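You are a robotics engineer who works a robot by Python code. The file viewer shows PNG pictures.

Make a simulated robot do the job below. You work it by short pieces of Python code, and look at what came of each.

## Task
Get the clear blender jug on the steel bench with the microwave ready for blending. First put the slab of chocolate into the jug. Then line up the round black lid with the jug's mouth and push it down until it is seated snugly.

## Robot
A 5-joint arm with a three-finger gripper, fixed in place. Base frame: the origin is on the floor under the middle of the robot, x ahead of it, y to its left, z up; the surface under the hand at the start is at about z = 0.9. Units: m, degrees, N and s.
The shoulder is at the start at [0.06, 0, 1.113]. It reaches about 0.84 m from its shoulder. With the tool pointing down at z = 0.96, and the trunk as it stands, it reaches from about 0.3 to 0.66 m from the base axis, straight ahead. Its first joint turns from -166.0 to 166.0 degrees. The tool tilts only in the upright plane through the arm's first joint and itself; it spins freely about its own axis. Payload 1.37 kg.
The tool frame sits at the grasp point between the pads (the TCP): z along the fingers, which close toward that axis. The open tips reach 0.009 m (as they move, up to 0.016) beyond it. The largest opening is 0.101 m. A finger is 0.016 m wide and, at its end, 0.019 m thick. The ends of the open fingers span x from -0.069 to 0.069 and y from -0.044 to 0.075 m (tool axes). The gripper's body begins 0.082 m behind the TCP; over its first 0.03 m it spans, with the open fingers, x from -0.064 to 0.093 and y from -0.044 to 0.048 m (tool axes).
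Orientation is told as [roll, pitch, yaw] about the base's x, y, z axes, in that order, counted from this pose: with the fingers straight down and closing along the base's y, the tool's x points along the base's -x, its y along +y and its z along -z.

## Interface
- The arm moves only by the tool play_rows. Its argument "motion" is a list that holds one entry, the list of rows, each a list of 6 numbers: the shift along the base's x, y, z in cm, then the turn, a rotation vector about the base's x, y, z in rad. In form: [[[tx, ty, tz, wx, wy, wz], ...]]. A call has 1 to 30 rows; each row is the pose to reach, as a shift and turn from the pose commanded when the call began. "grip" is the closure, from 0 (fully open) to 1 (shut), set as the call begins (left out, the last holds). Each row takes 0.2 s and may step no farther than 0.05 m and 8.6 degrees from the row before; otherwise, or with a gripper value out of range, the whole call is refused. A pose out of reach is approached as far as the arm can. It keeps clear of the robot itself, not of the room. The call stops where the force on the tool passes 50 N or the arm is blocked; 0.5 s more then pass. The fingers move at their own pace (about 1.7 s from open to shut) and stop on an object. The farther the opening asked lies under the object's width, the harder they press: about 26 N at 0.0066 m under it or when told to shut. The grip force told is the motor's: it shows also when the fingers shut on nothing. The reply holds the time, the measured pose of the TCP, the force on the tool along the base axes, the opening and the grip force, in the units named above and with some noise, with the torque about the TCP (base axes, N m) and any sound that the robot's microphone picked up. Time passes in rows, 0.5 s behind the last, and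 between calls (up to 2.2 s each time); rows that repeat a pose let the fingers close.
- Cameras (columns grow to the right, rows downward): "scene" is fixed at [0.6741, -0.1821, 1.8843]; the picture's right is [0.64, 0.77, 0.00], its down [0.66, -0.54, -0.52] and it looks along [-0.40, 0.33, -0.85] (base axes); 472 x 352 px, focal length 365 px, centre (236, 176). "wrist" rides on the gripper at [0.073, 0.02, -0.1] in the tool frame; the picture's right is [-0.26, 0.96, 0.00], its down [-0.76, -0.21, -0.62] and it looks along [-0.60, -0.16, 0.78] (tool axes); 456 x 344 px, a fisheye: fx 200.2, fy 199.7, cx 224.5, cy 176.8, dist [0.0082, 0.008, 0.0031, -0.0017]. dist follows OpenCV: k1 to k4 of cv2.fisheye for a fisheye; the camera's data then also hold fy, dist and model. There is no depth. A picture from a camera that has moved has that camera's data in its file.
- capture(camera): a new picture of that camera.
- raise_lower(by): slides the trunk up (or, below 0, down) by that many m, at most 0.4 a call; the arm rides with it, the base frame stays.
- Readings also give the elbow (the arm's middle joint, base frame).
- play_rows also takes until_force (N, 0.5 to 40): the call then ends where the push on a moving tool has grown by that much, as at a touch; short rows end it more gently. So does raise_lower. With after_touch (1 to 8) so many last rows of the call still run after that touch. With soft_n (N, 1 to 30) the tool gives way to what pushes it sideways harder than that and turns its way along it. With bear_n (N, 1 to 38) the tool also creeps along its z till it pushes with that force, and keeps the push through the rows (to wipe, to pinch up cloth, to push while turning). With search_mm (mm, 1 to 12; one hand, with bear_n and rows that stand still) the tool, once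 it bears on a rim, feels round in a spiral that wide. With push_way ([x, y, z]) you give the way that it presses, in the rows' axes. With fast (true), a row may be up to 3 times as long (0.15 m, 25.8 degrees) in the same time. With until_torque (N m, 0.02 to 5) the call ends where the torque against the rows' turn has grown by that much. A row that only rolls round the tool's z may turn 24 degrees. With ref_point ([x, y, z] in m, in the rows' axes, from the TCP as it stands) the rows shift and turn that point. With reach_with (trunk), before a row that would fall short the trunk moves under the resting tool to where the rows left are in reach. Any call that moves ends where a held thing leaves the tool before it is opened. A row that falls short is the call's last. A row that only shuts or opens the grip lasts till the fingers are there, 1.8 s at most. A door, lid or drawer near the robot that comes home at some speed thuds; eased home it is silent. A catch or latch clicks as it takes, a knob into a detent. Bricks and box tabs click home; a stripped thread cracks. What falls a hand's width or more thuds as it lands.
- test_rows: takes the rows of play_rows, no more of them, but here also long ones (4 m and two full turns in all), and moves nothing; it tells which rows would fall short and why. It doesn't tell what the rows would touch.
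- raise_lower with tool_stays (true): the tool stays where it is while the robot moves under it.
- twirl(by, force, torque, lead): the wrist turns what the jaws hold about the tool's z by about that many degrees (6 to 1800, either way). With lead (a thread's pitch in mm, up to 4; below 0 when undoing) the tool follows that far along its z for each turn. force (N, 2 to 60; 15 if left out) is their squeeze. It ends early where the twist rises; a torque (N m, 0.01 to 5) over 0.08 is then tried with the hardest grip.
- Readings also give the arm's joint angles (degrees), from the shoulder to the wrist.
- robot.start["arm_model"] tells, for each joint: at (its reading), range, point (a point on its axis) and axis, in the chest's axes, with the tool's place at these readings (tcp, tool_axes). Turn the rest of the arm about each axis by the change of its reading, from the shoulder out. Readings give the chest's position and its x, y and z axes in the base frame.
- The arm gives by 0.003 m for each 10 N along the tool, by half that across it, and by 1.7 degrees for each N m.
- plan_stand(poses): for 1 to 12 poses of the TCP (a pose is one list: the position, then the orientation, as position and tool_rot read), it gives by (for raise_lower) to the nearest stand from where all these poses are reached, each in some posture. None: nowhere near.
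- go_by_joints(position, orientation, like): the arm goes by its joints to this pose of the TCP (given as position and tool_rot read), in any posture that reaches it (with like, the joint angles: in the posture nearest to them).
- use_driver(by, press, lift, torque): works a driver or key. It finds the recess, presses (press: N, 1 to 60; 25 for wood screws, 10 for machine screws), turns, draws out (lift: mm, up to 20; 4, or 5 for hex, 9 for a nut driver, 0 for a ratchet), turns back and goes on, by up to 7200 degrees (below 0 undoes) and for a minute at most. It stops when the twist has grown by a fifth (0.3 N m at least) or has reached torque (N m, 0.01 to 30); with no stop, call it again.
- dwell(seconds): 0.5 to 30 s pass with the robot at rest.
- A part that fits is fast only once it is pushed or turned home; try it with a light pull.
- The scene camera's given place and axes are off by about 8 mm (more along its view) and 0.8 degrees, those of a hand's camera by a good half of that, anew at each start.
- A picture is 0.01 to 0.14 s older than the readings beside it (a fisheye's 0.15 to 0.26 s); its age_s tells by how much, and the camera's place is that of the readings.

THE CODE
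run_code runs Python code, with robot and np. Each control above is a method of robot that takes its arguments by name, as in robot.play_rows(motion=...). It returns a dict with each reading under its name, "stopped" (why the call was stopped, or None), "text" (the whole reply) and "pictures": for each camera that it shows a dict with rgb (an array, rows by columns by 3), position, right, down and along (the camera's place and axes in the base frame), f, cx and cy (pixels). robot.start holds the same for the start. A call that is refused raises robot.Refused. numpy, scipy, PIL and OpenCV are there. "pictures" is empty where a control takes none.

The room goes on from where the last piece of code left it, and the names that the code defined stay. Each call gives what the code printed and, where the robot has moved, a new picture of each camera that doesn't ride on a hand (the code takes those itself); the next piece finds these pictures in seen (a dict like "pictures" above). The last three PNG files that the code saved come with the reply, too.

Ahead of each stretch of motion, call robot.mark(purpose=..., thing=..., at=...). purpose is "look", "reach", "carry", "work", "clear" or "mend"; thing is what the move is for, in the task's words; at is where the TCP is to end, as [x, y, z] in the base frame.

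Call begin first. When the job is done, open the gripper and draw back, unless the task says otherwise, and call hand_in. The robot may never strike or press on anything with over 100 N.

Request:
begin()

```text
The code runs in /workdir/runs/start0.
clock: 0.0
position: [0.3637, 0.0479, 1.3515]
tool_rot: [0.0, -0.2, 0.0]
ft_force: [-0.2, 0.4, -0.2]
wrist_torque: [0.02, -0.01, -0.03]
opening: 0.0983
grasp_force: 0.0
joint angles: [-8.7, 8.5, 0.0, 56.1, 0.0, 115.2, 8.7]
elbow: [0.1433, 0.0143, 1.441]
trunk travel left (down, up): [-0.512, 0.078]
chest position: [-0.0007, 0.001, 1.112]
chest axes: [[1.0, 0.0004, 0.0004], [-0.0004, 1.0, -0.0008], [-0.0004, 0.0008, 1.0]]
at 0 s; pictures: scene
```

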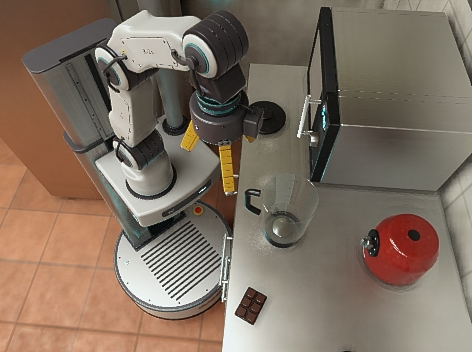

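```python
import numpy as np, cv2, json
from PIL import Image
print({k:(v if k!='pictures' else list(v)) for k,v in robot.start.items()})
s=robot.capture(camera='scene'); w=robot.capture(camera='wrist')
S=s['pictures']['scene']; W=w['pictures']['wrist']
for P in (S,W): print({k:v for k,v in P.items() if k!='rgb'})
def save(img,name,k=3,box=None):
    if box is not None: img=img[box[1]:box[3],box[0]:box[2]]
    Image.fromarray(cv2.resize(np.ascontiguousarray(img),None,fx=k,fy=k,interpolation=cv2.INTER_CUBIC)).save(name)
save(S['rgb'],'s.png',3); save(W['rgb'],'w.png',3)
```

```text
{'stopped': None, 'text': 'clock: 0.0\nposition: [0.3637, 0.0479, 1.3515]\ntool_rot: [0.0, -0.2, 0.0]\nft_force: [-0.2, 0.4, -0.2]\nwrist_torque: [0.02, -0.01, -0.03]\nopening: 0.0983\ngrasp_force: 0.0\njoint angles: [-8.7, 8.5, 0.0, 56.1, 0.0, 115.2, 8.7]\nelbow: [0.1433, 0.0143, 1.441]\ntrunk travel left (down, up): [-0.512, 0.078]\nchest position: [-0.0007, 0.001, 1.112]\nchest axes: [[1.0, 0.0004, 0.0004], [-0.0004, 1.0, -0.0008], [-0.0004, 0.0008, 1.0]]', 'clock': 0.0, 'position': [0.3637, 0.0479, 1.3515], 'tool_rot': [0.0, -0.2, 0.0], 'ft_force': [-0.2, 0.4, -0.2], 'wrist_torque': [0.02, -0.01, -0.03], 'opening': 0.0983, 'grasp_force': 0.0, 'joint angles': [-8.7, 8.5, 0.0, 56.1, 0.0, 115.2, 8.7], 'elbow': [0.1433, 0.0143, 1.441], 'trunk travel left (down, up)': [-0.512, 0.078], 'chest position': [-0.0007, 0.001, 1.112], 'chest axes': [[1.0, 0.0004, 0.0004], [-0.0004, 1.0, -0.0008], [-0.0004, 0.0008, 1.0]], 'pictures': ['scene', 'wrist'], 'arm_model': {'at': [-8.74, 8.52, 0.0, 56.12, 0.0, 115.16, 8.72], 'range': [[-164.0, 164.0], [-84.0, 118.0], [0.0, 0.0], [2.0, 147.0], [0.0, 0.0], [-115.0, 115.0], [-172.0, 172.0]], 'point': [[0.0604, -0.0008, -0.1563], [0.0605, -0.0009, 0.0001], [0.0753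, 0.0013, 0.1003], [0.1443, 0.0117, 0.3289], [0.2047, 0.0209, 0.3966], [0.3646, 0.0454, 0.4732], [0.3648, 0.0455, 0.4032]], 'axis': [[-0.0004, 0.0008, -1.0], [-0.152, 0.9884, 0.0009], [0.0, 0.0, 0.0], [-0.152, 0.9884, 0.0009], [0.0, 0.0, 0.0], [-0.152, 0.9884, 0.0009], [0.0031, 0.0013, -1.0]], 'slides': [False, False, False, False, False, False, False], 'tcp': [0.3653, 0.0458, 0.2383], 'tool_axes': [[-1.0, -0.0003, -0.0031], [-0.0003, 1.0, 0.0013], [0.0031, 0.0013, -1.0]]}}
{'position': array([ 0.6741, -0.1821,  1.8843]), 'right': array([0.6388, 0.7694, 0.    ]), 'down': array([ 0.656 , -0.5446, -0.5226]), 'along': array([-0.4021,  0.3338, -0.8526]), 'f': 364.9, 'cx': 236.0, 'cy': 176.0, 'age_s': 0.1}
{'position': array([0.2915, 0.0682, 1.4514]), 'right': array([2.629e-01, 9.649e-01, 1.000e-04]), 'down': array([ 0.7543, -0.2056,  0.6236]), 'along': array([ 0.6017, -0.1639, -0.7818]), 'f': 200.2, 'cx': 224.5, 'cy': 176.8, 'fy': 199.7, 'dist': array([ 0.0082,  0.008 ,  0.0031, -0.0017]), 'model': 'fisheye', 'age_s': 0.199}
at 0 s; pictures: s.png, w.png
```

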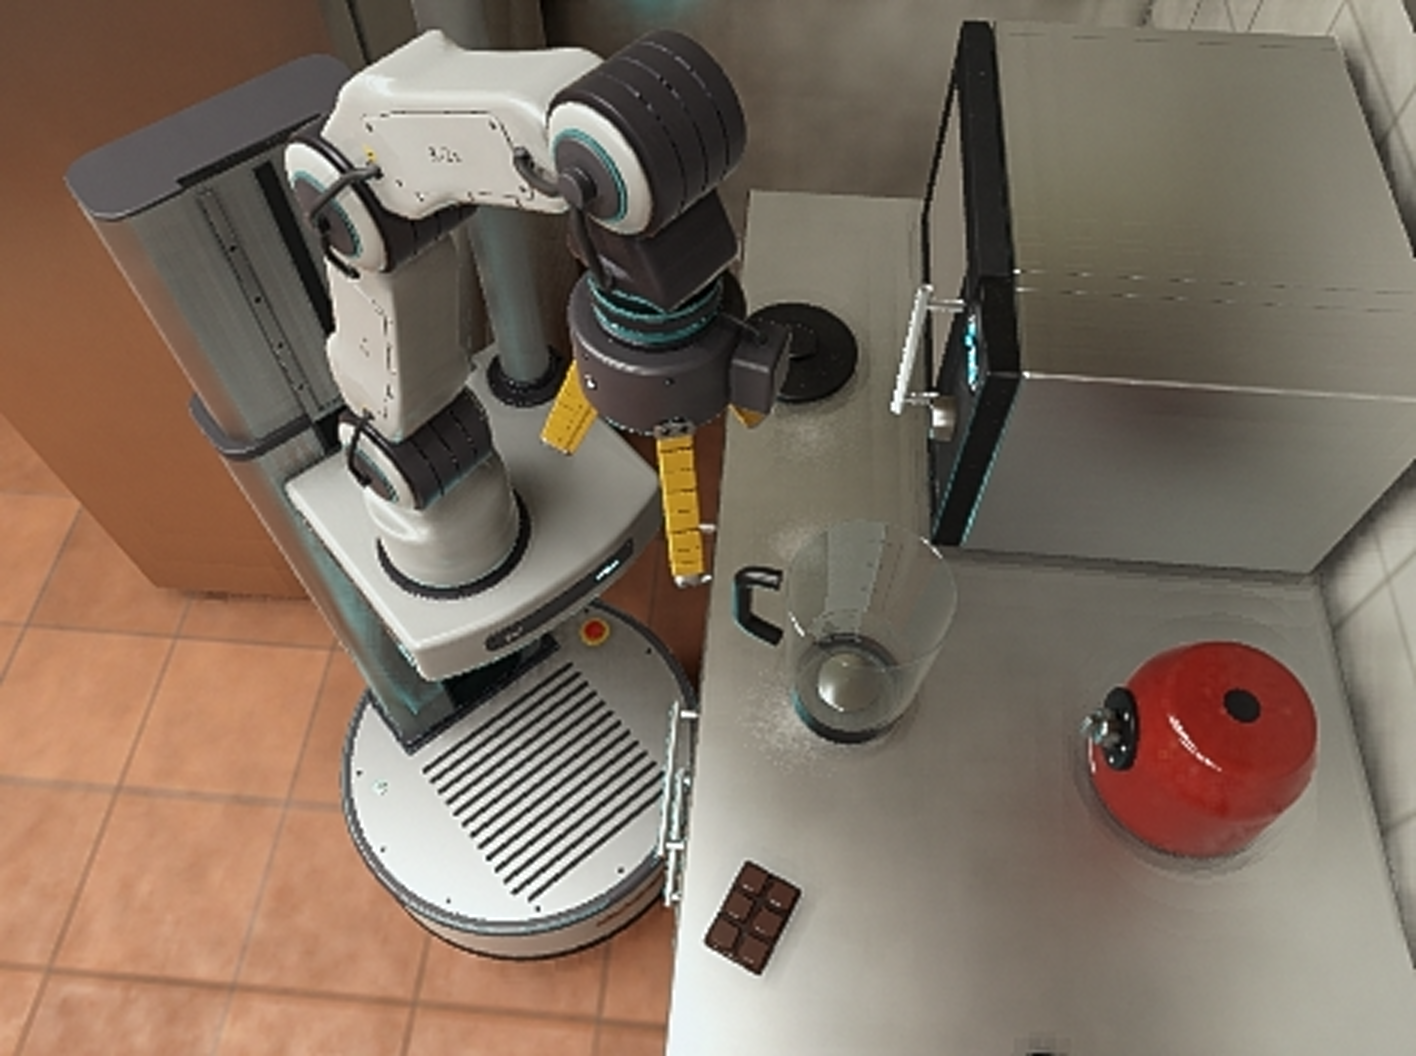

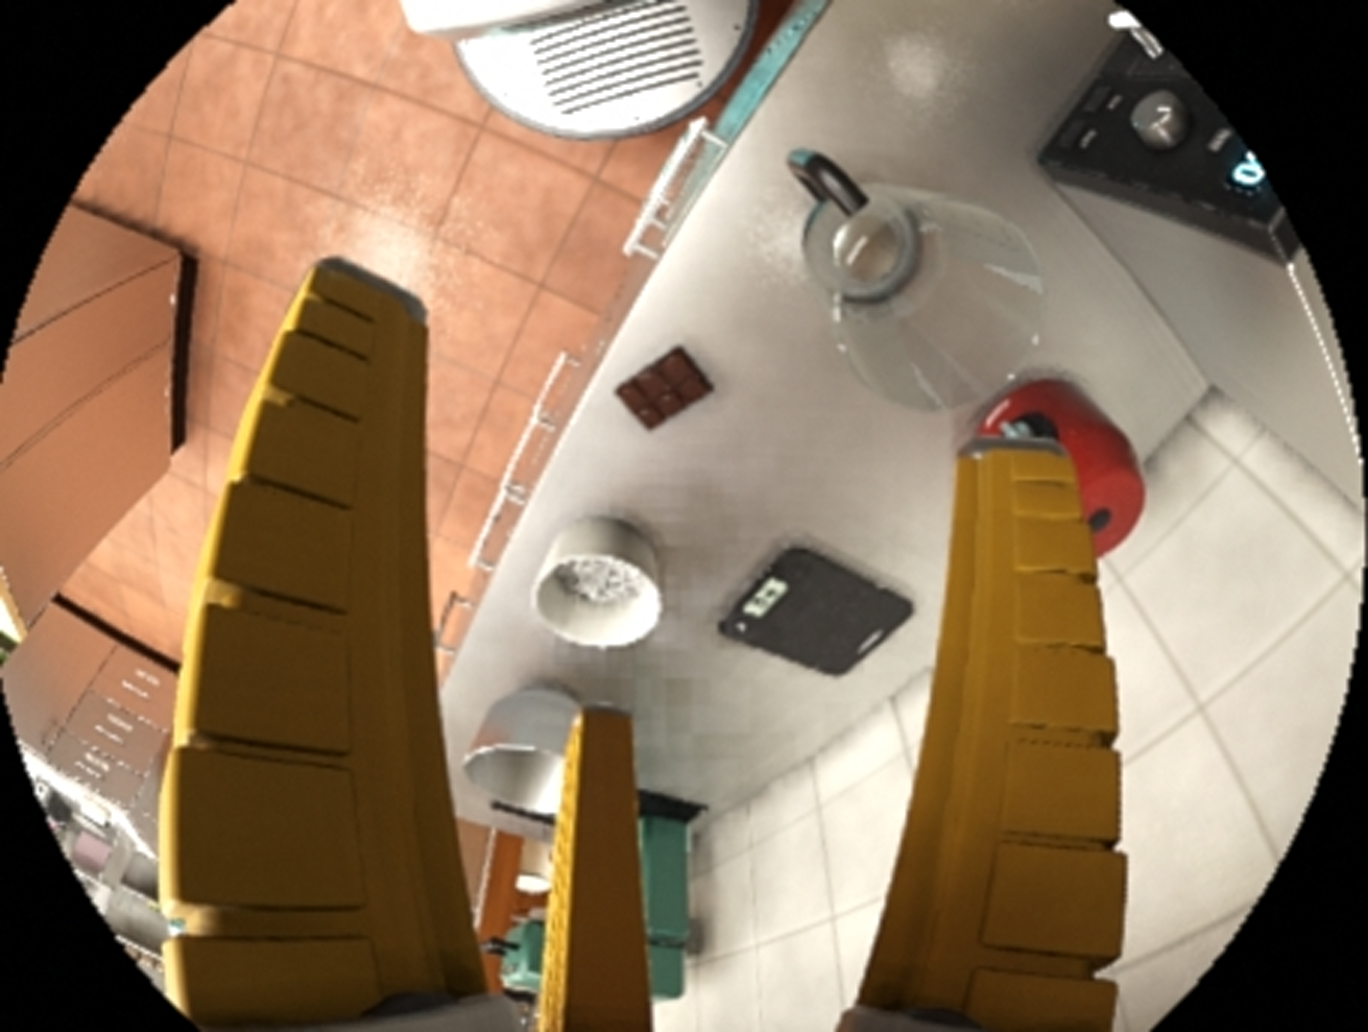

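```python
from scipy.spatial.transform import Rotation as Rot
from scipy.optimize import least_squares
def axes(P): return np.array([P['right'],P['down'],P['along']],float)
def ray(P,u,v):
    if P.get('model')=='fisheye':
        x=(u-P['cx'])/P['f']; y=(v-P['cy'])/P['fy']; td=np.hypot(x,y); k=P['dist']; t=td
        for _ in range(20): t=td/(1+k[0]*t**2+k[1]*t**4+k[2]*t**6+k[3]*t**8)
        d=np.array([x/td*np.sin(t),y/td*np.sin(t),np.cos(t)])
    else:
        d=np.array([(u-P['cx'])/P['f'],(v-P['cy'])/P['f'],1.])
    d=d@axes(P); return d/np.linalg.norm(d)
def proj(P,X):
    c=(np.atleast_2d(X)-P['position'])@axes(P).T
    if P.get('model')=='fisheye':
        r=np.hypot(c[:,0],c[:,1]); t=np.arctan2(r,c[:,2]); k=P['dist']; td=t*(1+k[0]*t**2+k[1]*t**4+k[2]*t**6+k[3]*t**8)
        return np.c_[P['cx']+P['f']*td*c[:,0]/r,P['cy']+P['fy']*td*c[:,1]/r]
    return np.c_[P['cx']+P['f']*c[:,0]/c[:,2],P['cy']+P['f']*c[:,1]/c[:,2]]
def onz(P,u,v,z):
    d=ray(P,u,v); return P['position']+d*(z-P['position'][2])/d[2]
def tri(obs):
    A=np.zeros((3,3));b=np.zeros(3)
    for P,u,v in obs:
        d=ray(P,u,v);M=np.eye(3)-np.outer(d,d);A+=M;b+=M@P['position']
    X=np.linalg.solve(A,b)
    return X,[np.round(proj(P,X)[0]-[u,v],1) for P,u,v in obs]
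def avg(cam,n=8):
    ps=[robot.capture(camera=cam)['pictures'][cam] for _ in range(n)]
    P=dict(ps[-1]); P['rgb']=np.mean([p['rgb'].astype(float) for p in ps],0).round().astype(np.uint8)
    for k in ('position','right','down','along'): P[k]=np.mean([p[k] for p in ps],0)
    return P
np.set_printoptions(precision=4,suppress=True)
S0=avg('scene'); W0=avg('wrist')
save(S0['rgb'],'s1.png',8,(225,160,335,260)); save(S0['rgb'],'s2.png',10,(225,85,315,150)); save(W0['rgb'],'w1.png',7,(190,30,370,160))
print(robot.capture(camera='scene')['text'])
```

```text
taken
at 0 s; pictures: s1.png, s2.png, w1.png
```

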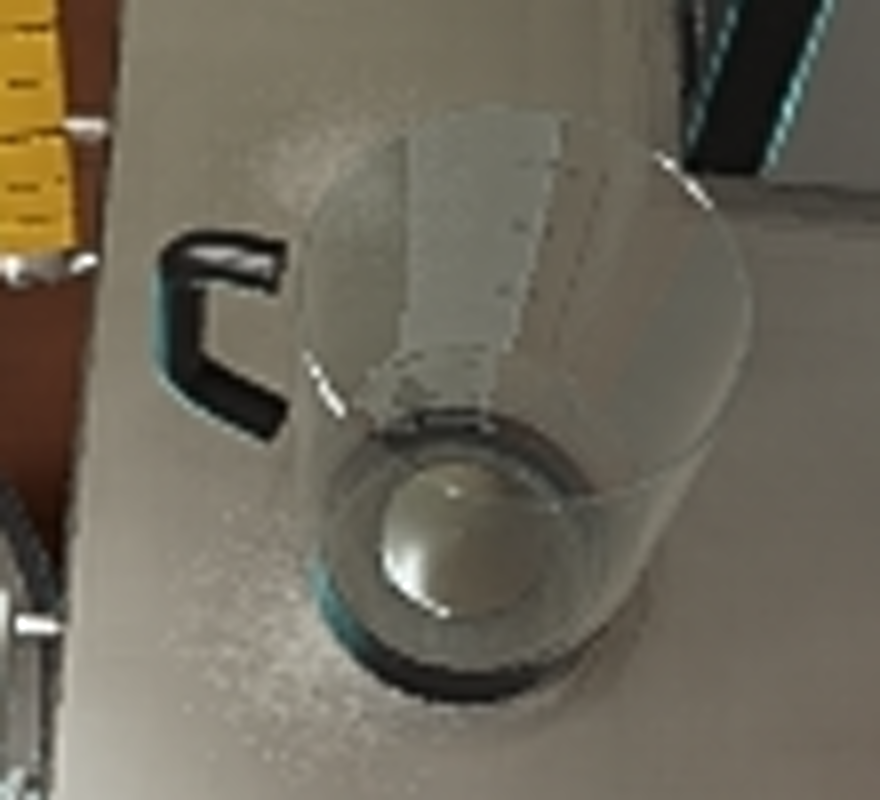

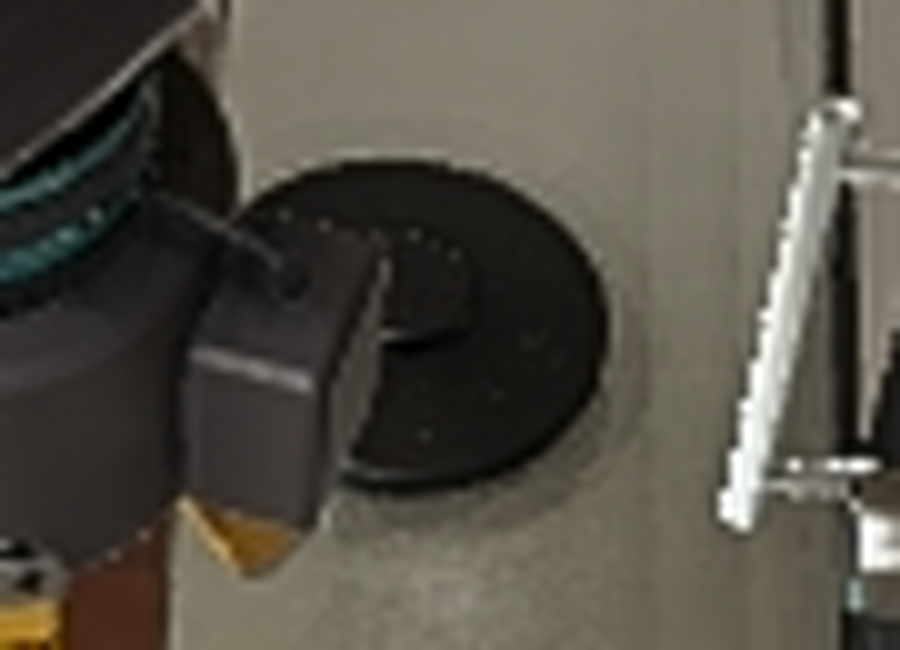

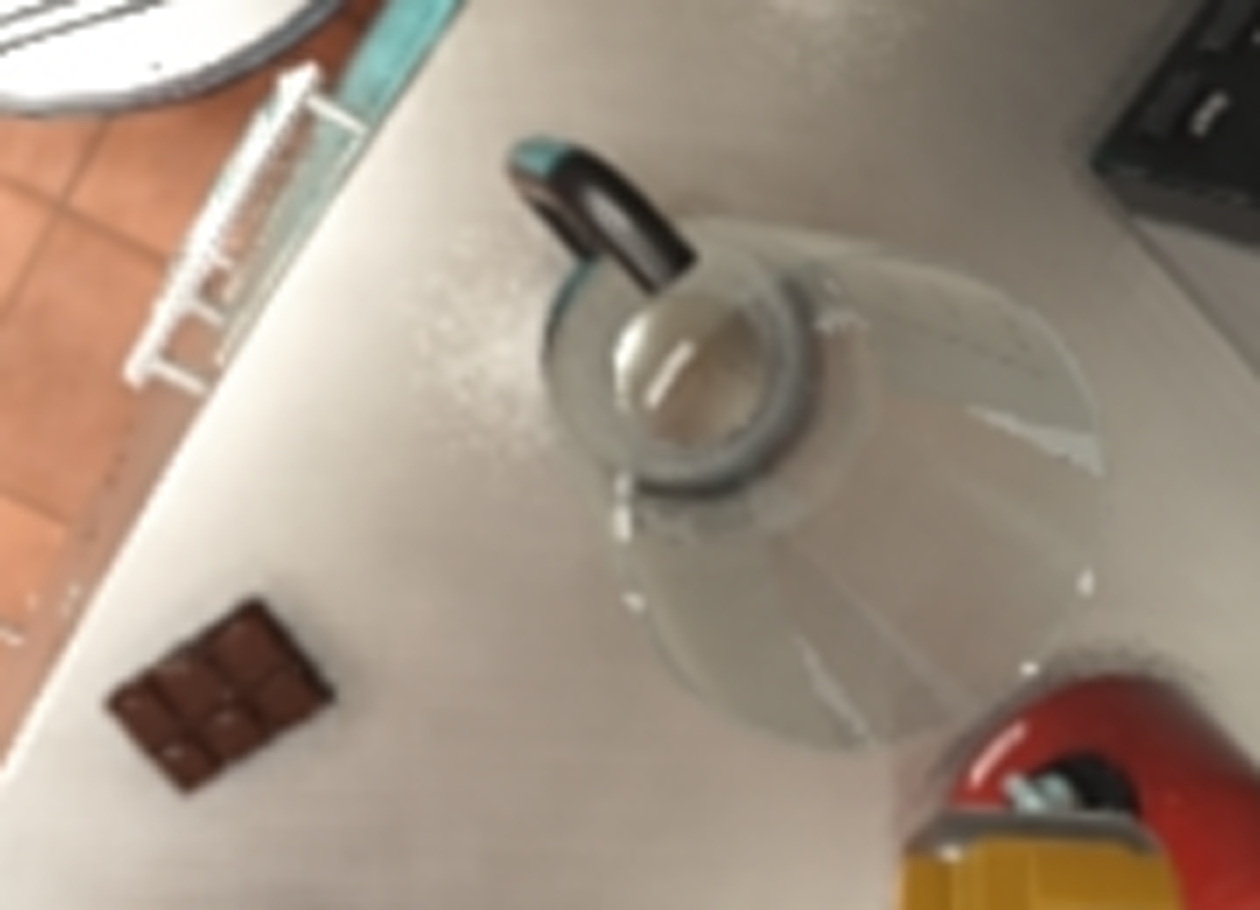

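```python
save(S0['rgb'],'s1.png',16,(228,280,278,332)); save(W0['rgb'],'w1.png',16,(198,108,248,152))
def z2(box,k,x,y): return (box[0]+(x+.5)/k-.5, box[1]+(y+.5)/k-.5)
bs=(225,160);bw=(190,30)
rimS=[z2(bs,8,*p) for p in [(480,105),(560,113),(665,160),(705,202),(752,300),(735,390),(690,455),(600,495),(520,502),(420,475),(338,408),(313,368),(303,290),(330,190),(400,125)]]
rimW=[z2(bw,7,*p) for p in [(685,348),(655,402),(623,500),(635,600),(700,695),(840,750),(950,725),(1030,668),(1087,582),(1103,450),(1060,350),(960,280),(850,270)]]
def circ(c,r,n=360):
    a=np.linspace(0,2*np.pi,n,endpoint=False); return np.c_[c[0]+r*np.cos(a),c[1]+r*np.sin(a),np.full(n,c[2])]
def cres(P,pts,c,r):
    # radial miss in px (approx) of rays on plane z
    out=[]
    for u,v in pts:
        X=onz(P,u,v,c[2]); q=np.hypot(*(X[:2]-c[:2])); Y=X.copy(); Y[:2]=c[:2]+(X[:2]-c[:2])*r/q
        out.append(np.sign(q-r)*np.linalg.norm(proj(P,Y)[0]-[u,v]))
    return np.array(out)
f=least_squares(lambda p:np.r_[cres(S0,rimS,p[:3],p[3]),cres(W0,rimW,p[:3],p[3])],[.4,.2,1.1,.065]);print(f.x,f.fun)
baseS=[z2(bs,8,*p) for p in [(315,590),(350,655),(410,693),(470,703),(540,688),(600,635)]]
baseW=[z2(bw,7,*p) for p in [(575,268),(545,350),(570,430),(690,497),(770,465),(815,370),(790,285)]]
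for z in (.9,.91,.92):
  for P,pts in ((S0,baseS),(W0,baseW)):
    f=least_squares(lambda p:cres(P,pts,np.r_[p[:2],z],p[2]),[.4,.2,.05]);print(z,f.x)
print('lid',onz(S0,*z2((225,85),10,400,320),.91), onz(S0,*z2((225,85),10,610,320),.91))
for u,v in [(250.5,286.5),(267,296.5),(252.5,324.5),(234.5,313.5)]: print(onz(S0,u,v,.905))
for p in [(257,595),(338,693),(187,797),(105,705)]: print(onz(W0,*z2(bw,7,*p),.905))
```

```text
[0.4345 0.1993 1.1    0.0707] [-2.0293 -3.534  -4.5351 -5.1245 -4.0313 -2.7691 -0.5525  0.7427  1.9844
  3.193   3.7162  3.7282  2.1542  0.9855 -0.3016 -1.1734 -2.5084 -2.7515
 -2.9448 -2.3038  0.3802  1.9526  3.1892  4.2225  4.5972  3.7431  1.46
 -0.6166]
0.9 [0.4353 0.1908 0.0557]
0.9 [0.4351 0.209  0.0568]
0.91 [0.4378 0.1871 0.0552]
0.91 [0.4325 0.2064 0.0557]
0.92 [0.4402 0.1833 0.0546]
0.92 [0.4299 0.2039 0.0547]
lid [0.0914 0.4307 0.91  ] [0.1381 0.4869 0.91  ]
[0.5016 0.0111 0.905 ]
[0.5488 0.0274 0.905 ]
[ 0.5764 -0.047   0.905 ]
[ 0.5271 -0.0651  0.905 ]
[0.4925 0.0188 0.905 ]
[0.5448 0.0405 0.905 ]
[ 0.577 -0.036  0.905]
[ 0.5238 -0.057   0.905 ]
at 0 s; pictures: s1.png, w1.png
```

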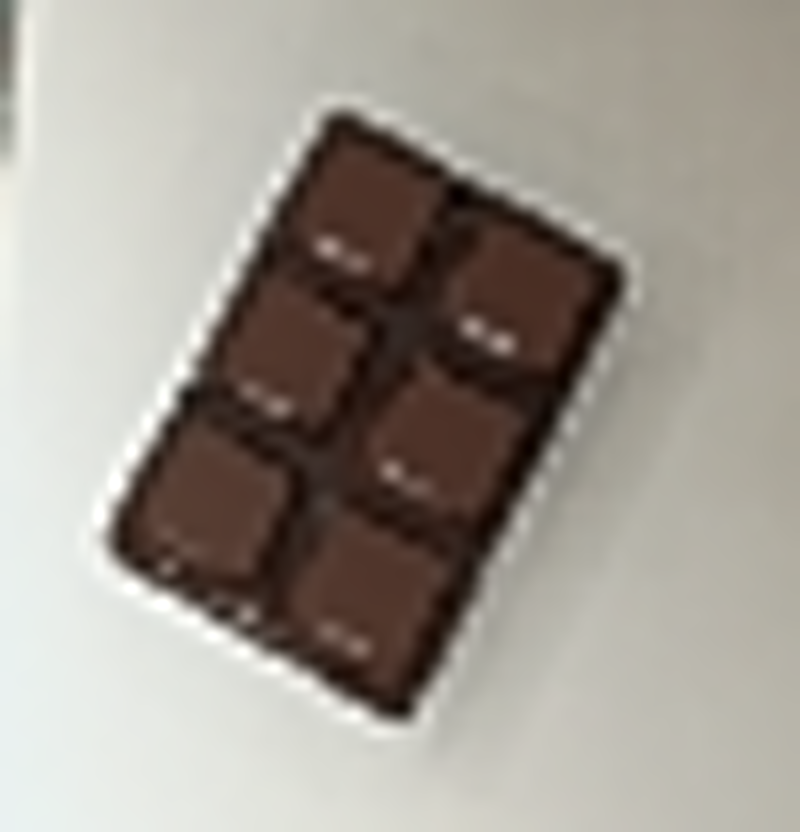

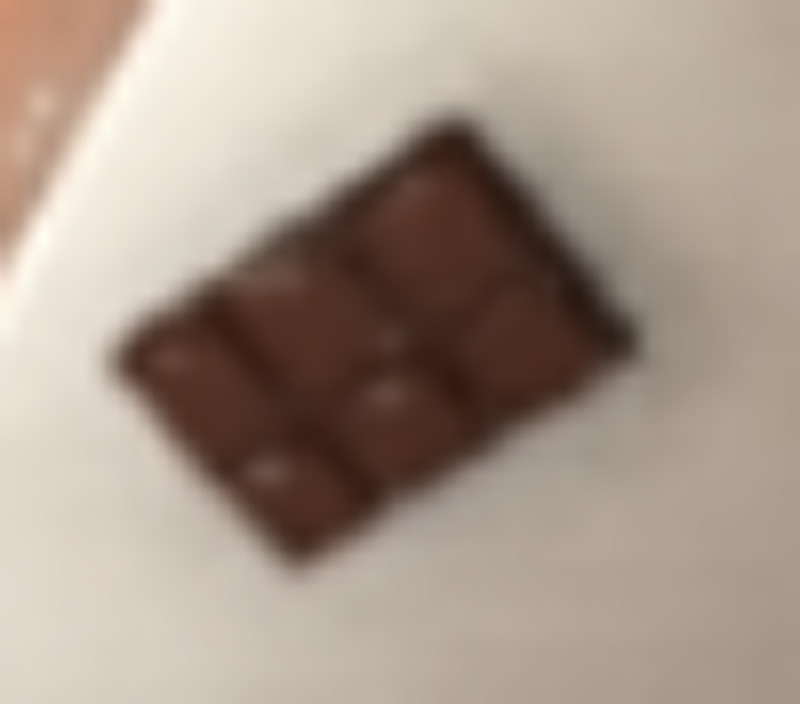

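```python
print(W0['position'],W['position'])
cS=[z2((228,280),16,*p) for p in [(335,100),(635,265),(405,728),(100,548)]]
cW=[z2((198,108),16,*p) for p in [(458,108),(645,348),(297,578),(105,362)]]
for a,b in zip(cS,cW): print(onz(S0,*a,.904),onz(W0,*b,.904),tri([(S0,*a),(W0,*b)]))
print('mw corner bottom',onz(S0,940/3,543/3,.91),onz(W0,1038/3,160/3,.91))
print('mw handle end',tri([(S0,897/3,410/3),(W0,1113/3,18/3)]))
print('mw knob',tri([(S0,935/3,420/3),(W0,1165/3,118/3)]))
print('jug handle',tri([(S0,*z2(bs,8,280,262)),(W0,*z2(bw,7,672,272))]))
# microwave top corners: assume same xy as bottom
for z in (1.15,1.18,1.2,1.22): print(z,onz(S0,975/3,275/3,z),onz(S0,1020/3,372/3,z),onz(S0,962/3,20/3,z))
print('bench edge',[onz(S0,u/3,v/3,.9) for u,v in [(750,192),(712,600),(668,1040)]])
print(robot.plan_stand(poses=[[.536,-.013,.915,0,0,21],[.435,.2,1.16,0,0,21],[.435,.2,1.03,0,0,21],[.095,.43,.93,0,0,70],[.095,.43,1.16,0,0,70]]))
```

```text
[0.2915 0.0682 1.4514] [0.2915 0.0682 1.4514]
[0.4965 0.0084 0.904 ] [0.4919 0.0186 0.904 ] (array([0.4955, 0.0143, 0.8896]), [array([ 1.2, -0.3]), array([-1.1, -0.3])])
[0.5482 0.0288 0.904 ] [0.5475 0.0398 0.904 ] (array([0.5491, 0.0351, 0.8958]), [array([ 1.7, -0.6]), array([-1.6, -0.3])])
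[ 0.5778 -0.047   0.904 ] [ 0.5782 -0.037   0.904 ] (array([ 0.5793, -0.0421,  0.8976]), [array([ 1.7, -0.4]), array([-1.4, -0.3])])
[ 0.5263 -0.0668  0.904 ] [ 0.5235 -0.0585  0.904 ] (array([ 0.5262, -0.0632,  0.8939]), [array([ 1.1, -0.2]), array([-0.9, -0.2])])
mw corner bottom [0.382  0.3725 0.91  ] [0.3721 0.3966 0.91  ]
mw handle end (array([0.2426, 0.4476, 0.9559]), [array([ 1.8, -4.4]), array([-5.2,  1.6])])
mw knob (array([0.3243, 0.3932, 1.0706]), [array([ 2.2, -5.8]), array([-7.3,  2. ])])
jug handle (array([0.3641, 0.1617, 1.0627]), [array([ 2.2, -1.3]), array([-3.5, -0.4])])
1.15 [0.2748 0.4674 1.15  ] [0.3782 0.4131 1.15  ] [0.0021 0.7387 1.15  ]
1.18 [0.2912 0.4409 1.18  ] [0.3903 0.3888 1.18  ] [0.0296 0.7011 1.18  ]
1.2 [0.302  0.4232 1.2   ] [0.3984 0.3725 1.2   ] [0.0479 0.676  1.2   ]
1.22 [0.3129 0.4055 1.22  ] [0.4064 0.3563 1.22  ] [0.0662 0.6509 1.22  ]
bench edge [array([-0.1491,  0.5722,  0.9   ]), array([0.2783, 0.1517, 0.9   ]), array([ 0.5677, -0.1364,  0.9   ])]
{'stopped': None, 'text': 'by: 0.0', 'by': 0.0, 'pictures': {}}
at 0 s; pictures: scene
```

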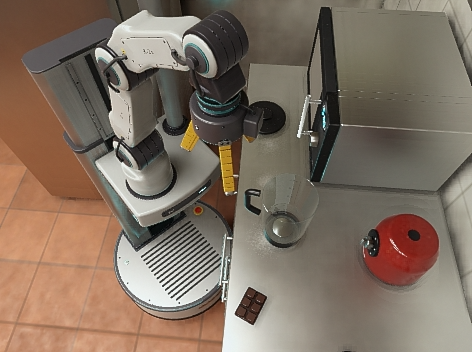

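```python
LOG=[]
cmd={'p':np.array(robot.start['position']),'R':Rot.from_euler('xyz',robot.start['tool_rot'],degrees=True)}
def RZ(y): return Rot.from_euler('z',y,degrees=True)
def rows_to(pts,R1=None,step=.035,astep=7.,n=None,smooth=0):
    p0=cmd['p']; R1=cmd['R'] if R1 is None else R1
    P=np.vstack([p0,np.atleast_2d(pts)])
    for _ in range(smooth):   # round the corners
        Q=[P[0]]
        for i in range(len(P)-1):
            a,b=P[i],P[i+1]
            if i>0: Q.append(.75*a+.25*b)
            if i<len(P)-2: Q.append(.25*a+.75*b)
        Q.append(P[-1]); P=np.array(Q)
    s=np.r_[0,np.cumsum(np.linalg.norm(np.diff(P,axis=0),axis=1))]; L=s[-1]
    rv=(R1*cmd['R'].inv()).as_rotvec()
    if n is None: n=max(2,int(np.ceil(1.3*max(L/step,np.degrees(np.linalg.norm(rv))/astep))))
    t=np.arange(1,n+1)/n; u=.5*t+.5*(.5-.5*np.cos(np.pi*t))
    X=np.c_[[np.interp(u*L,s,P[:,i]) for i in range(3)]].T
    return np.c_[(X-p0)*100,np.outer(u,rv)],P[-1],R1
def show(r): print({k:r.get(k) for k in ('clock','stopped','position','tool_rot','ft_force','wrist_torque','opening','grasp_force','joint angles')})
def go(pts,R1=None,step=.035,astep=7.,n=None,smooth=0,**kw):
    rows,p1,R1=rows_to(pts,R1,step,astep,n,smooth)
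    r=robot.play_rows(motion=[rows.round(5).tolist()],**kw); LOG.append(r)
    if r['stopped']:
        cmd['p']=np.array(r['position']); cmd['R']=Rot.from_euler('xyz',r['tool_rot'],degrees=True)
    else: cmd['p']=np.array(p1,float); cmd['R']=R1
    print(r['text']); return r
tgt=[.535,-.013,.985]
rows,_,_=rows_to(tgt,RZ(21)); print(len(rows),robot.test_rows(motion=[rows.tolist()])['text'])
robot.mark(purpose='reach',thing='slab of chocolate',at=[.535,-.013,.917])
r1=go(tgt,RZ(21))
W1=avg('wrist'); S1=avg('scene'); save(W1['rgb'],'w.png',3); save(S1['rgb'],'s.png',3)
print({k:v for k,v in W1.items() if k!='rgb'})
```

```text
16 every row is in reach
clock: 3.8
position: [0.5353, -0.0131, 0.9847]
tool_rot: [0.0, 0.2, 20.7]
ft_force: [-0.3, -0.3, -0.1]
wrist_torque: [-0.01, 0.02, 0.0]
opening: 0.0983
grasp_force: 0.1
joint angles: [1.8, 40.1, 0.0, 86.6, 0.0, 53.5, -22.5]
elbow: [0.3023, -0.0086, 1.3479]
joints allow a turn about the tool's z of: [190.0, -150.0]
trunk travel left (down, up): [-0.512, 0.078]
chest position: [0.0, 0.0017, 1.1134]
chest axes: [[1.0, 0.0, -0.0002], [0.0, 1.0, -0.0007], [0.0002, 0.0007, 1.0]]
{'position': array([ 0.4603, -0.021 ,  1.0847]), 'right': array([-0.0948,  0.9955, -0.0003]), 'down': array([0.7833, 0.0748, 0.6171]), 'along': array([ 0.6144,  0.0583, -0.7869]), 'f': 200.2, 'cx': 224.5, 'cy': 176.8, 'fy': 199.7, 'dist': array([ 0.0082,  0.008 ,  0.0031, -0.0017]), 'model': 'fisheye', 'age_s': 0.205}
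at 4 s; pictures: scene, w.png, s.png
```

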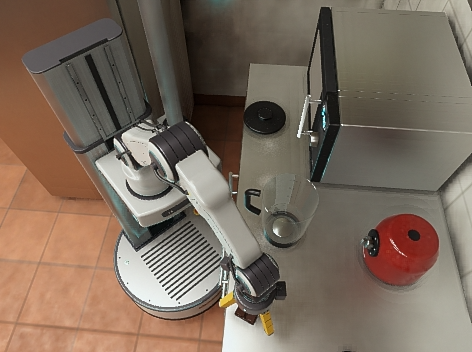

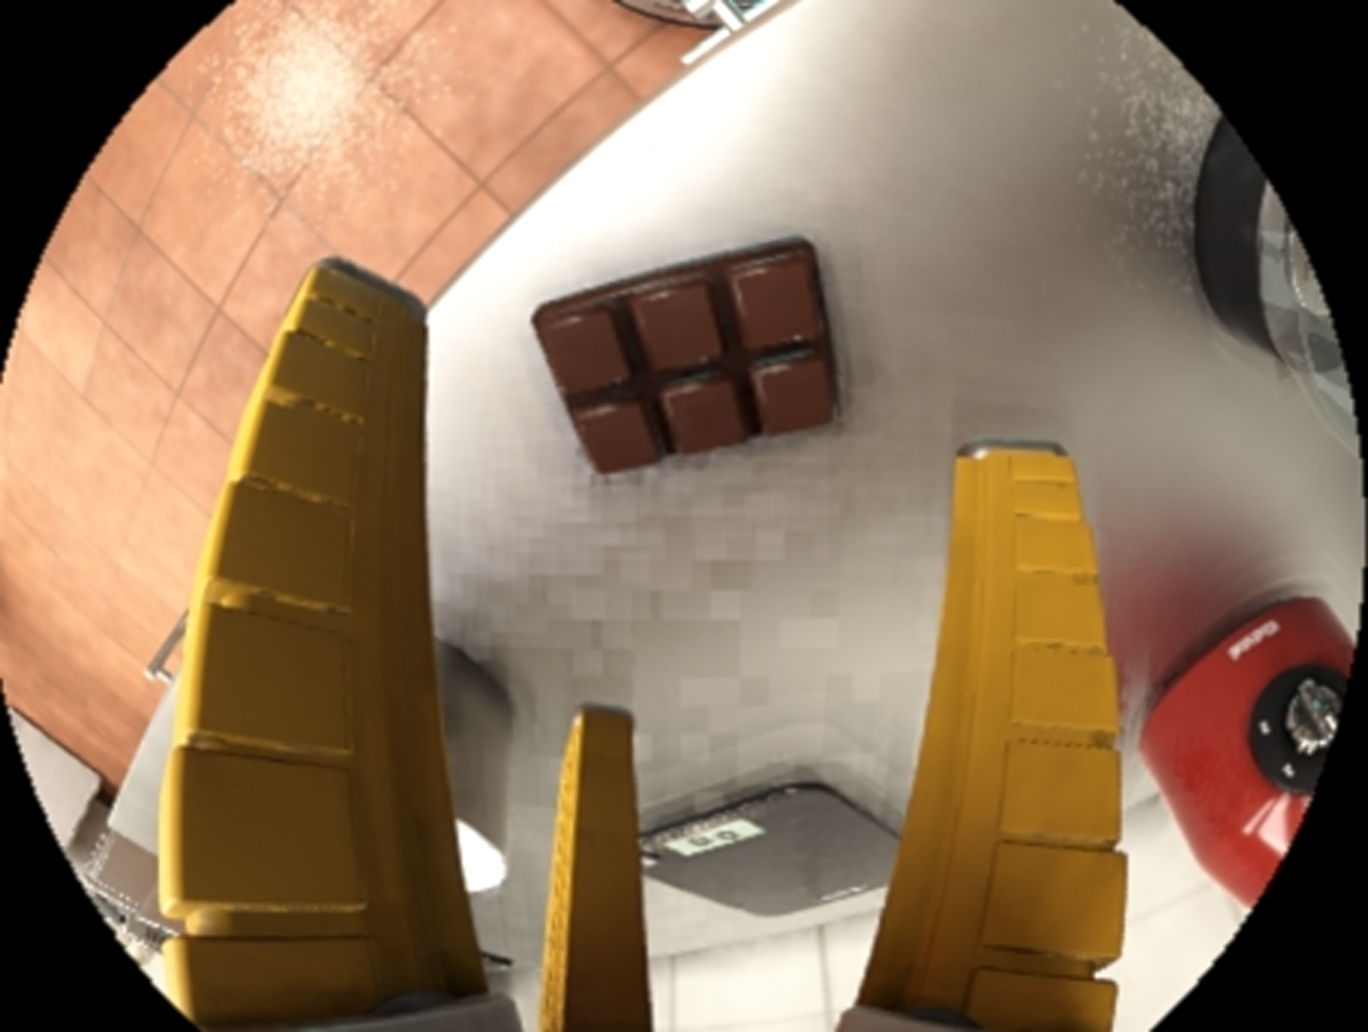

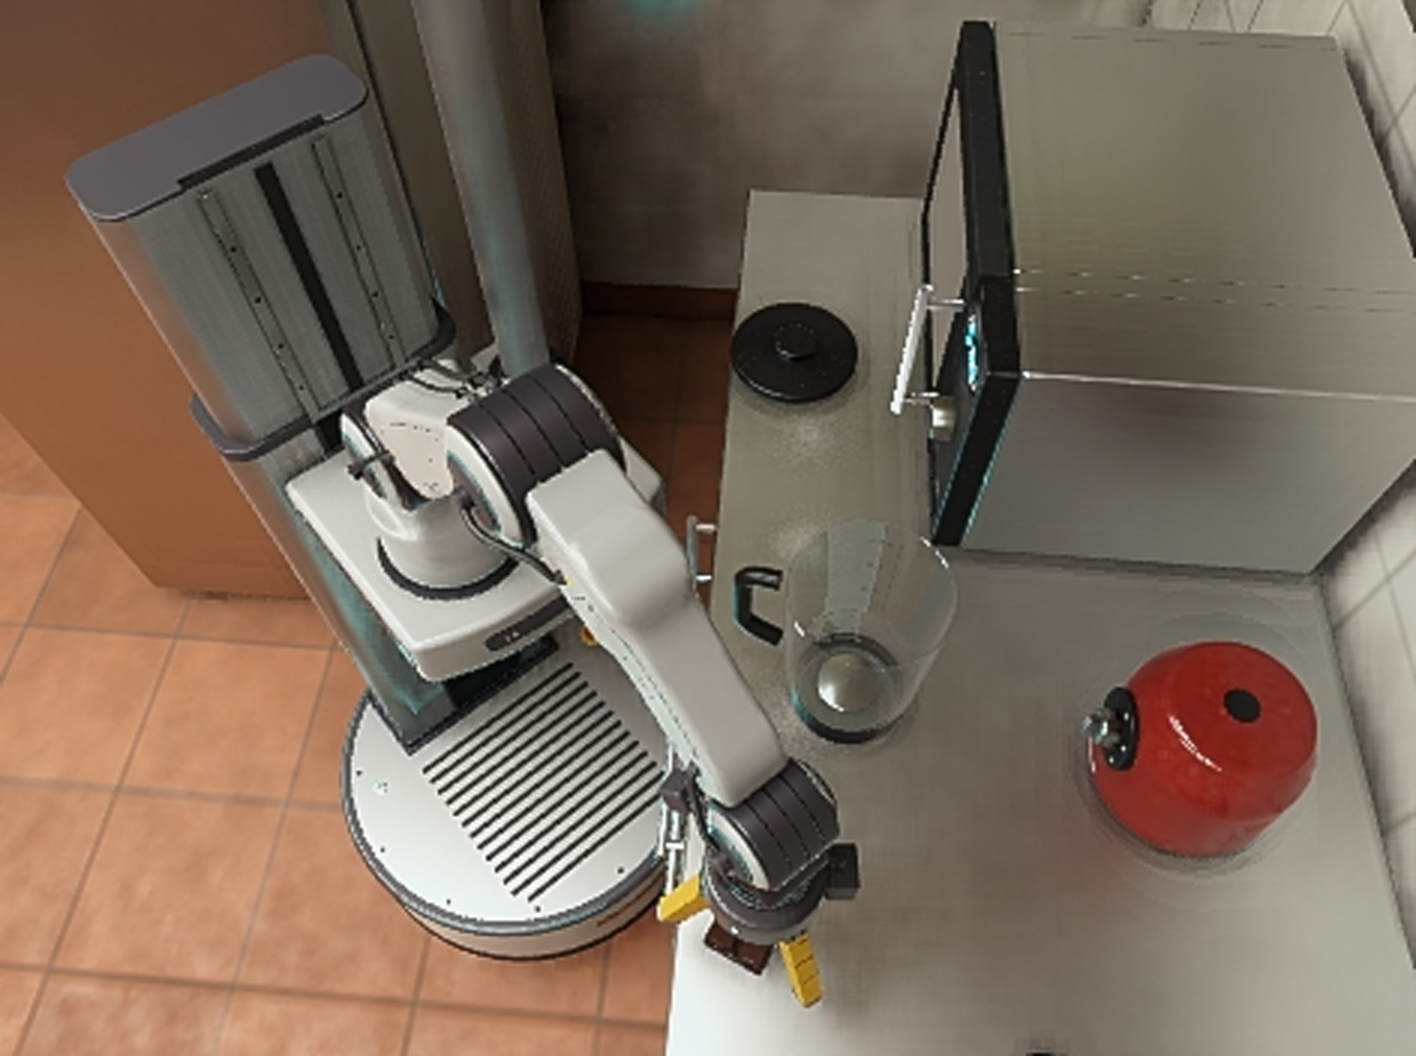

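```python
save(W1['rgb'],'w1.png',10,(170,70,290,170))
g=lambda im,ga=.55:(255*(im/255.)**ga).astype(np.uint8)
save(g(S1['rgb']),'s2.png',16,(238,95,292,140))
a=cv2.resize(W1['rgb'][75:125,95:150],None,fx=10,fy=10,interpolation=cv2.INTER_CUBIC)
b=cv2.resize(W1['rgb'][135:185,310:365],None,fx=10,fy=10,interpolation=cv2.INTER_CUBIC)
c=cv2.resize(W1['rgb'][222:272,175:230],None,fx=10,fy=10,interpolation=cv2.INTER_CUBIC)
Image.fromarray(np.hstack([a,c,b])).save('f.png')
```

```text
at 4 s; pictures: w1.png, s2.png, f.png
```

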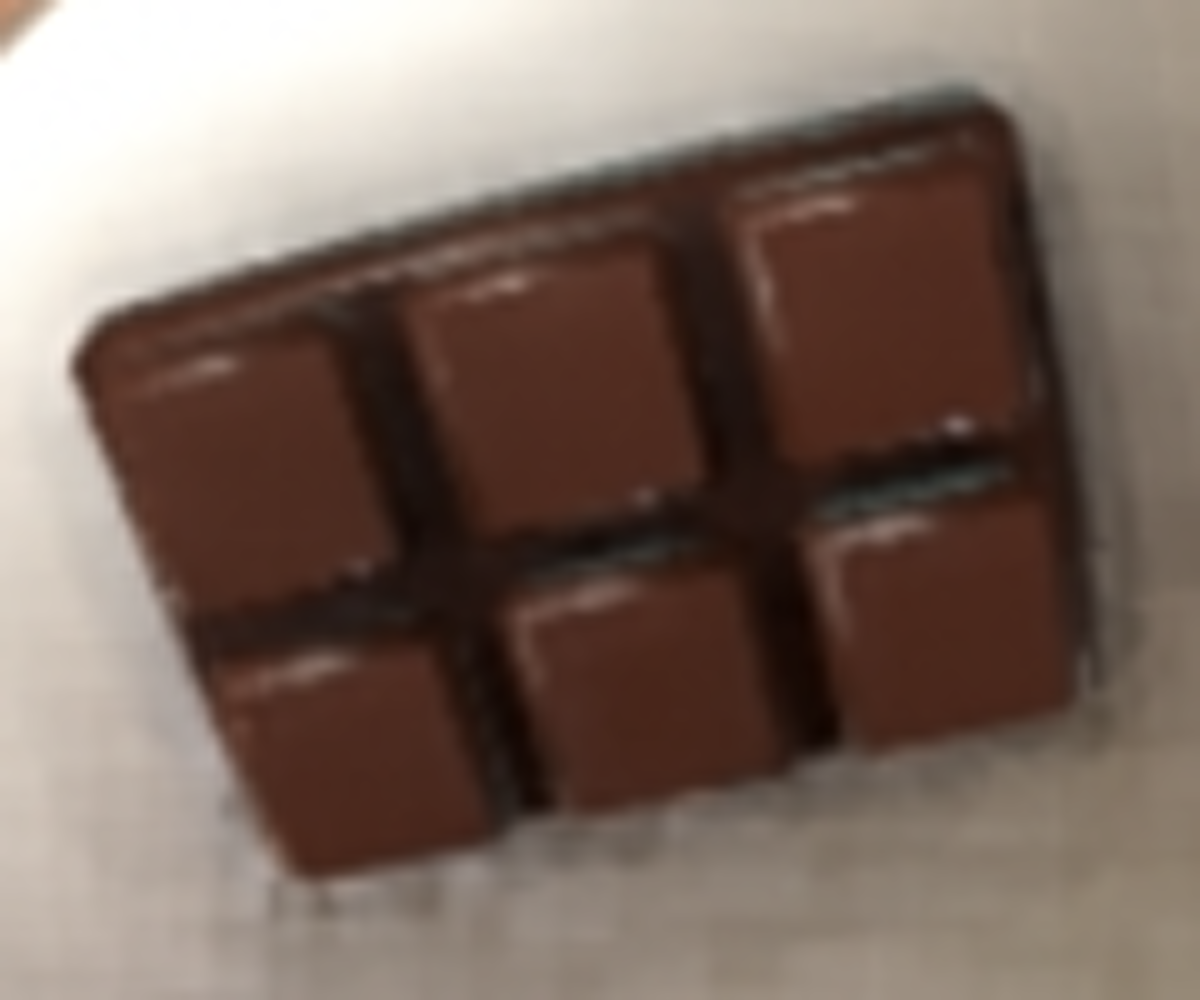

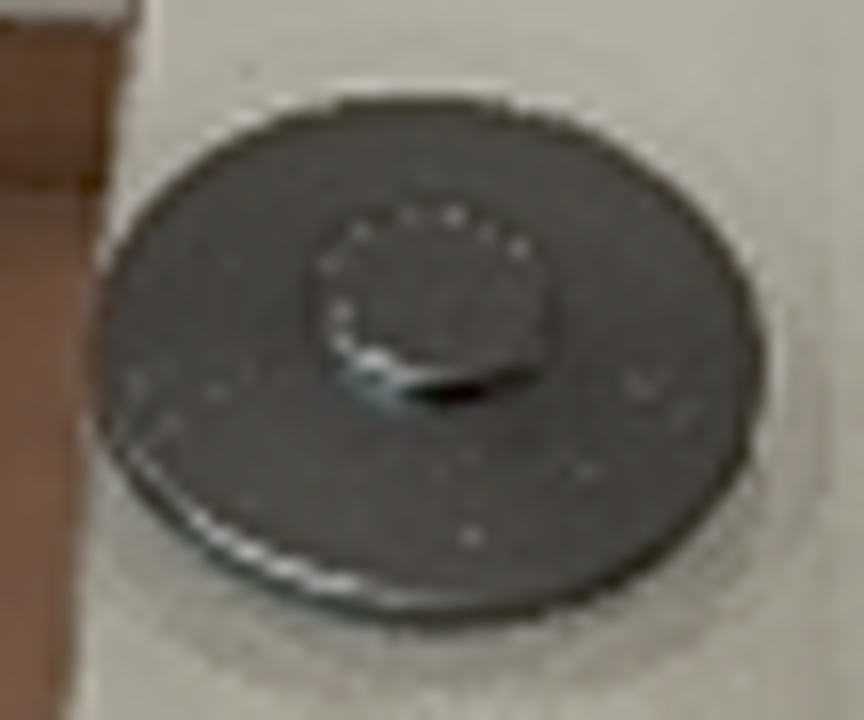

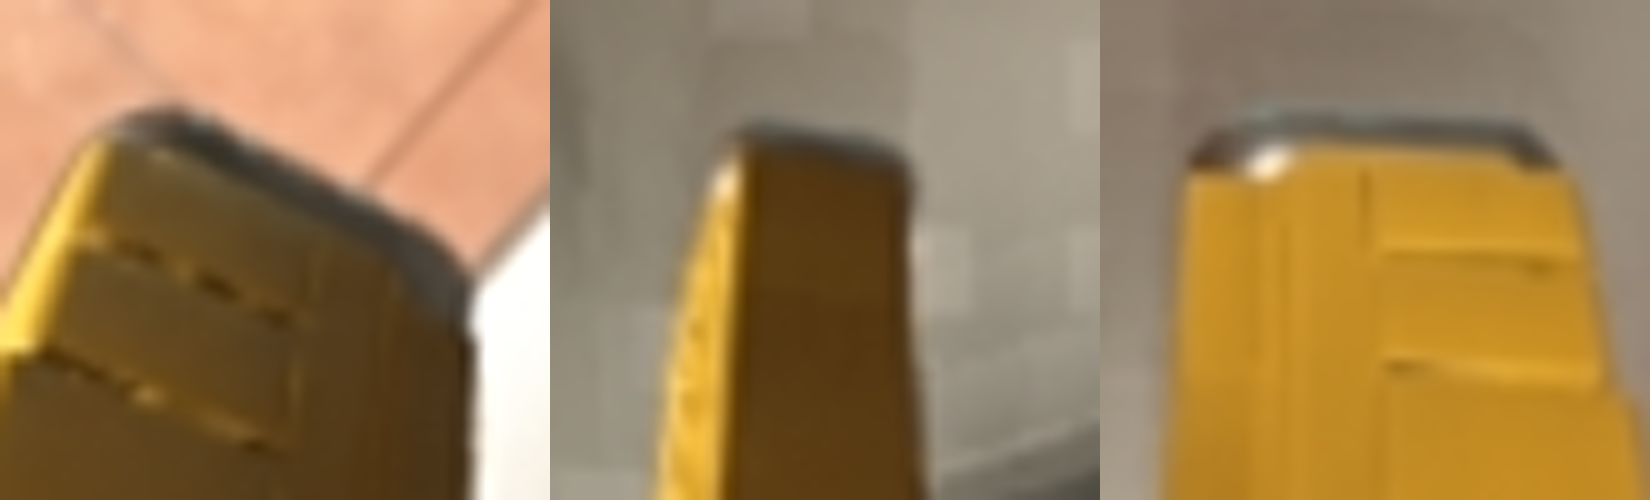

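```python
c1=[z2((170,70),10,*p) for p in [(1005,75),(1090,712),(297,890),(62,335)]]
for a,b,c in zip(c1,cW,cS): print(onz(W1,*a,.9),onz(W1,*a,.91),tri([(W1,*a),(W0,*b)]))
# square centres
sq1=[z2((170,70),10,*p) for p in [(880,315),(560,385),(250,470),(940,625),(645,690),(355,755)]]
sq0=[z2((198,108),16,*p) for p in [(440,235),(300,325),(185,390),(520,340),(410,425),(295,495)]]
sqS=[z2((228,280),16,*p) for p in [(365,205),(290,355),(215,505),(520,285),(445,435),(370,590)]]
for a,b,c in zip(sq1,sq0,sqS): print(tri([(W1,*a),(W0,*b)]),onz(W1,*a,.91),onz(S0,*c,.91))
# wrist camera in tool frame
T0=np.diag([-1,1,-1.])
def toolR(rot): return Rot.from_euler('xyz',rot,degrees=True).as_matrix()@T0
Rt=toolR(r1['tool_rot']); 
WT=dict(W1); WT['position']=Rt.T@(W1['position']-r1['position'])
for k in ('right','down','along'): WT[k]=Rt.T@W1[k]
print({k:v for k,v in WT.items() if k!='rgb'})
tips={'C_in':z2((95,75),10,440,235),'C_out':z2((95,75),10,175,105),'B_l':z2((175,222),10,190,122),'B_r':z2((175,222),10,355,150),'A_in':z2((310,135),10,125,110),'A_out':z2((310,135),10,420,115)}
for k,p in tips.items():
    for z in (.009,.003):
        X=onz(WT,*p,z); print(k,z,X,np.hypot(*X[:2]).round(4),np.degrees(np.arctan2(X[1],X[0])).round(1))
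```

```text
[0.4859 0.0229 0.9   ] [0.4845 0.0205 0.91  ] (array([0.4845, 0.0191, 0.9201]), [array([0.9, 1.8]), array([-0.5, -0.4])])
[0.5507 0.045  0.9   ] [0.5458 0.0415 0.91  ] (array([0.5437, 0.0403, 0.9132]), [array([ 0.1, -0.4]), array([0. , 0.2])])
[ 0.5816 -0.0375  0.9   ] [ 0.5751 -0.0366  0.91  ] (array([ 0.5767, -0.0366,  0.9072]), [array([ 0.2, -0.2]), array([-0.1,  0.1])])
[ 0.5195 -0.0623  0.9   ] [ 0.5163 -0.06    0.91  ] (array([ 0.5019, -0.0483,  0.9549]), [array([2.4, 0.1]), array([-0.6,  0.2])])
(array([0.5051, 0.0107, 0.9256]), [array([0.5, 1.6]), array([-0.3, -0.4])]) [0.5081 0.0132 0.91  ] [ 0.5137 -0.0001  0.91  ]
(array([ 0.5086, -0.0153,  0.9422]), [array([0.6, 1.5]), array([-0.3, -0.3])]) [ 0.5181 -0.0146  0.91  ] [ 0.5239 -0.025   0.91  ]
(array([ 0.5181, -0.0388,  0.9377]), [array([0.2, 0.3]), array([-0.1, -0.1])]) [ 0.5287 -0.0423  0.91  ] [ 0.5339 -0.0492  0.91  ]
(array([0.53  , 0.0198, 0.9272]), [array([ 0.1, -0.6]), array([0. , 0.2])]) [0.5382 0.0243 0.91  ] [0.5394 0.0109 0.91  ]
(array([ 0.5432, -0.0045,  0.9213]), [array([-0.1,  0.4]), array([-0. , -0.1])]) [ 0.5485 -0.0033  0.91  ] [ 0.5493 -0.0139  0.91  ]
(array([ 0.5568, -0.0309,  0.9122]), [array([ 0.2, -0.3]), array([-0. ,  0.1])]) [ 0.5584 -0.0312  0.91  ] [ 0.5594 -0.0386  0.91  ]
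{'position': array([ 0.0733,  0.0191, -0.0997]), 'right': array([-0.2632,  0.9647, -0.0006]), 'down': array([-0.757 , -0.2069, -0.6197]), 'along': array([-0.5981, -0.1626,  0.7848]), 'f': 200.2, 'cx': 224.5, 'cy': 176.8, 'fy': 199.7, 'dist': array([ 0.0082,  0.008 ,  0.0031, -0.0017]), 'model': 'fisheye', 'age_s': 0.205}
C_in 0.009 [ 0.0595 -0.036   0.009 ] 0.0695 -31.2
C_in 0.003 [ 0.0602 -0.0329  0.003 ] 0.0686 -28.7
C_out 0.009 [ 0.0735 -0.0486  0.009 ] 0.0881 -33.5
C_out 0.003 [ 0.0735 -0.0449  0.003 ] 0.0861 -31.4
B_l 0.009 [-0.0675 -0.0492  0.009 ] 0.0836 -143.9
B_l 0.003 [-0.0598 -0.0454  0.003 ] 0.0751 -142.8
B_r 0.009 [-0.0755 -0.0355  0.009 ] 0.0835 -154.8
B_r 0.003 [-0.0673 -0.0325  0.003 ] 0.0748 -154.2
A_in 0.009 [-0.001   0.0664  0.009 ] 0.0664 90.9
A_in 0.003 [0.0031 0.0638 0.003 ] 0.0638 87.2
A_out 0.009 [-0.0065  0.0904  0.009 ] 0.0906 94.1
A_out 0.003 [-0.0021  0.0865  0.003 ] 0.0865 91.4
at 4 s; pictures: none, as the robot has not moved
```

```python
def panel(items,name,k=10):
    ims=[cv2.resize(np.ascontiguousarray(P['rgb'][b[1]:b[1]+b[3],b[0]:b[0]+b[2]]),None,fx=k,fy=k,interpolation=cv2.INTER_CUBIC) for P,b in items]
    h=max(i.shape[0] for i in ims)
    Image.fromarray(np.hstack([np.pad(i,((0,h-i.shape[0]),(0,0),(0,0))) for i in ims])).save(name)
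panel([(S0,(170,115,80,90)),(S1,(210,270,80,80))],'a.png',9)
panel([(W0,(230,170,85,65)),(W1,(205,250,105,65))],'b.png',8)
panel([(S0,(205,225,45,90)),(W0,(200,30,50,65)),(W1,(195,0,80,35))],'c.png',9)
```

```text
at 4 s; pictures: a.png, b.png, c.png
```

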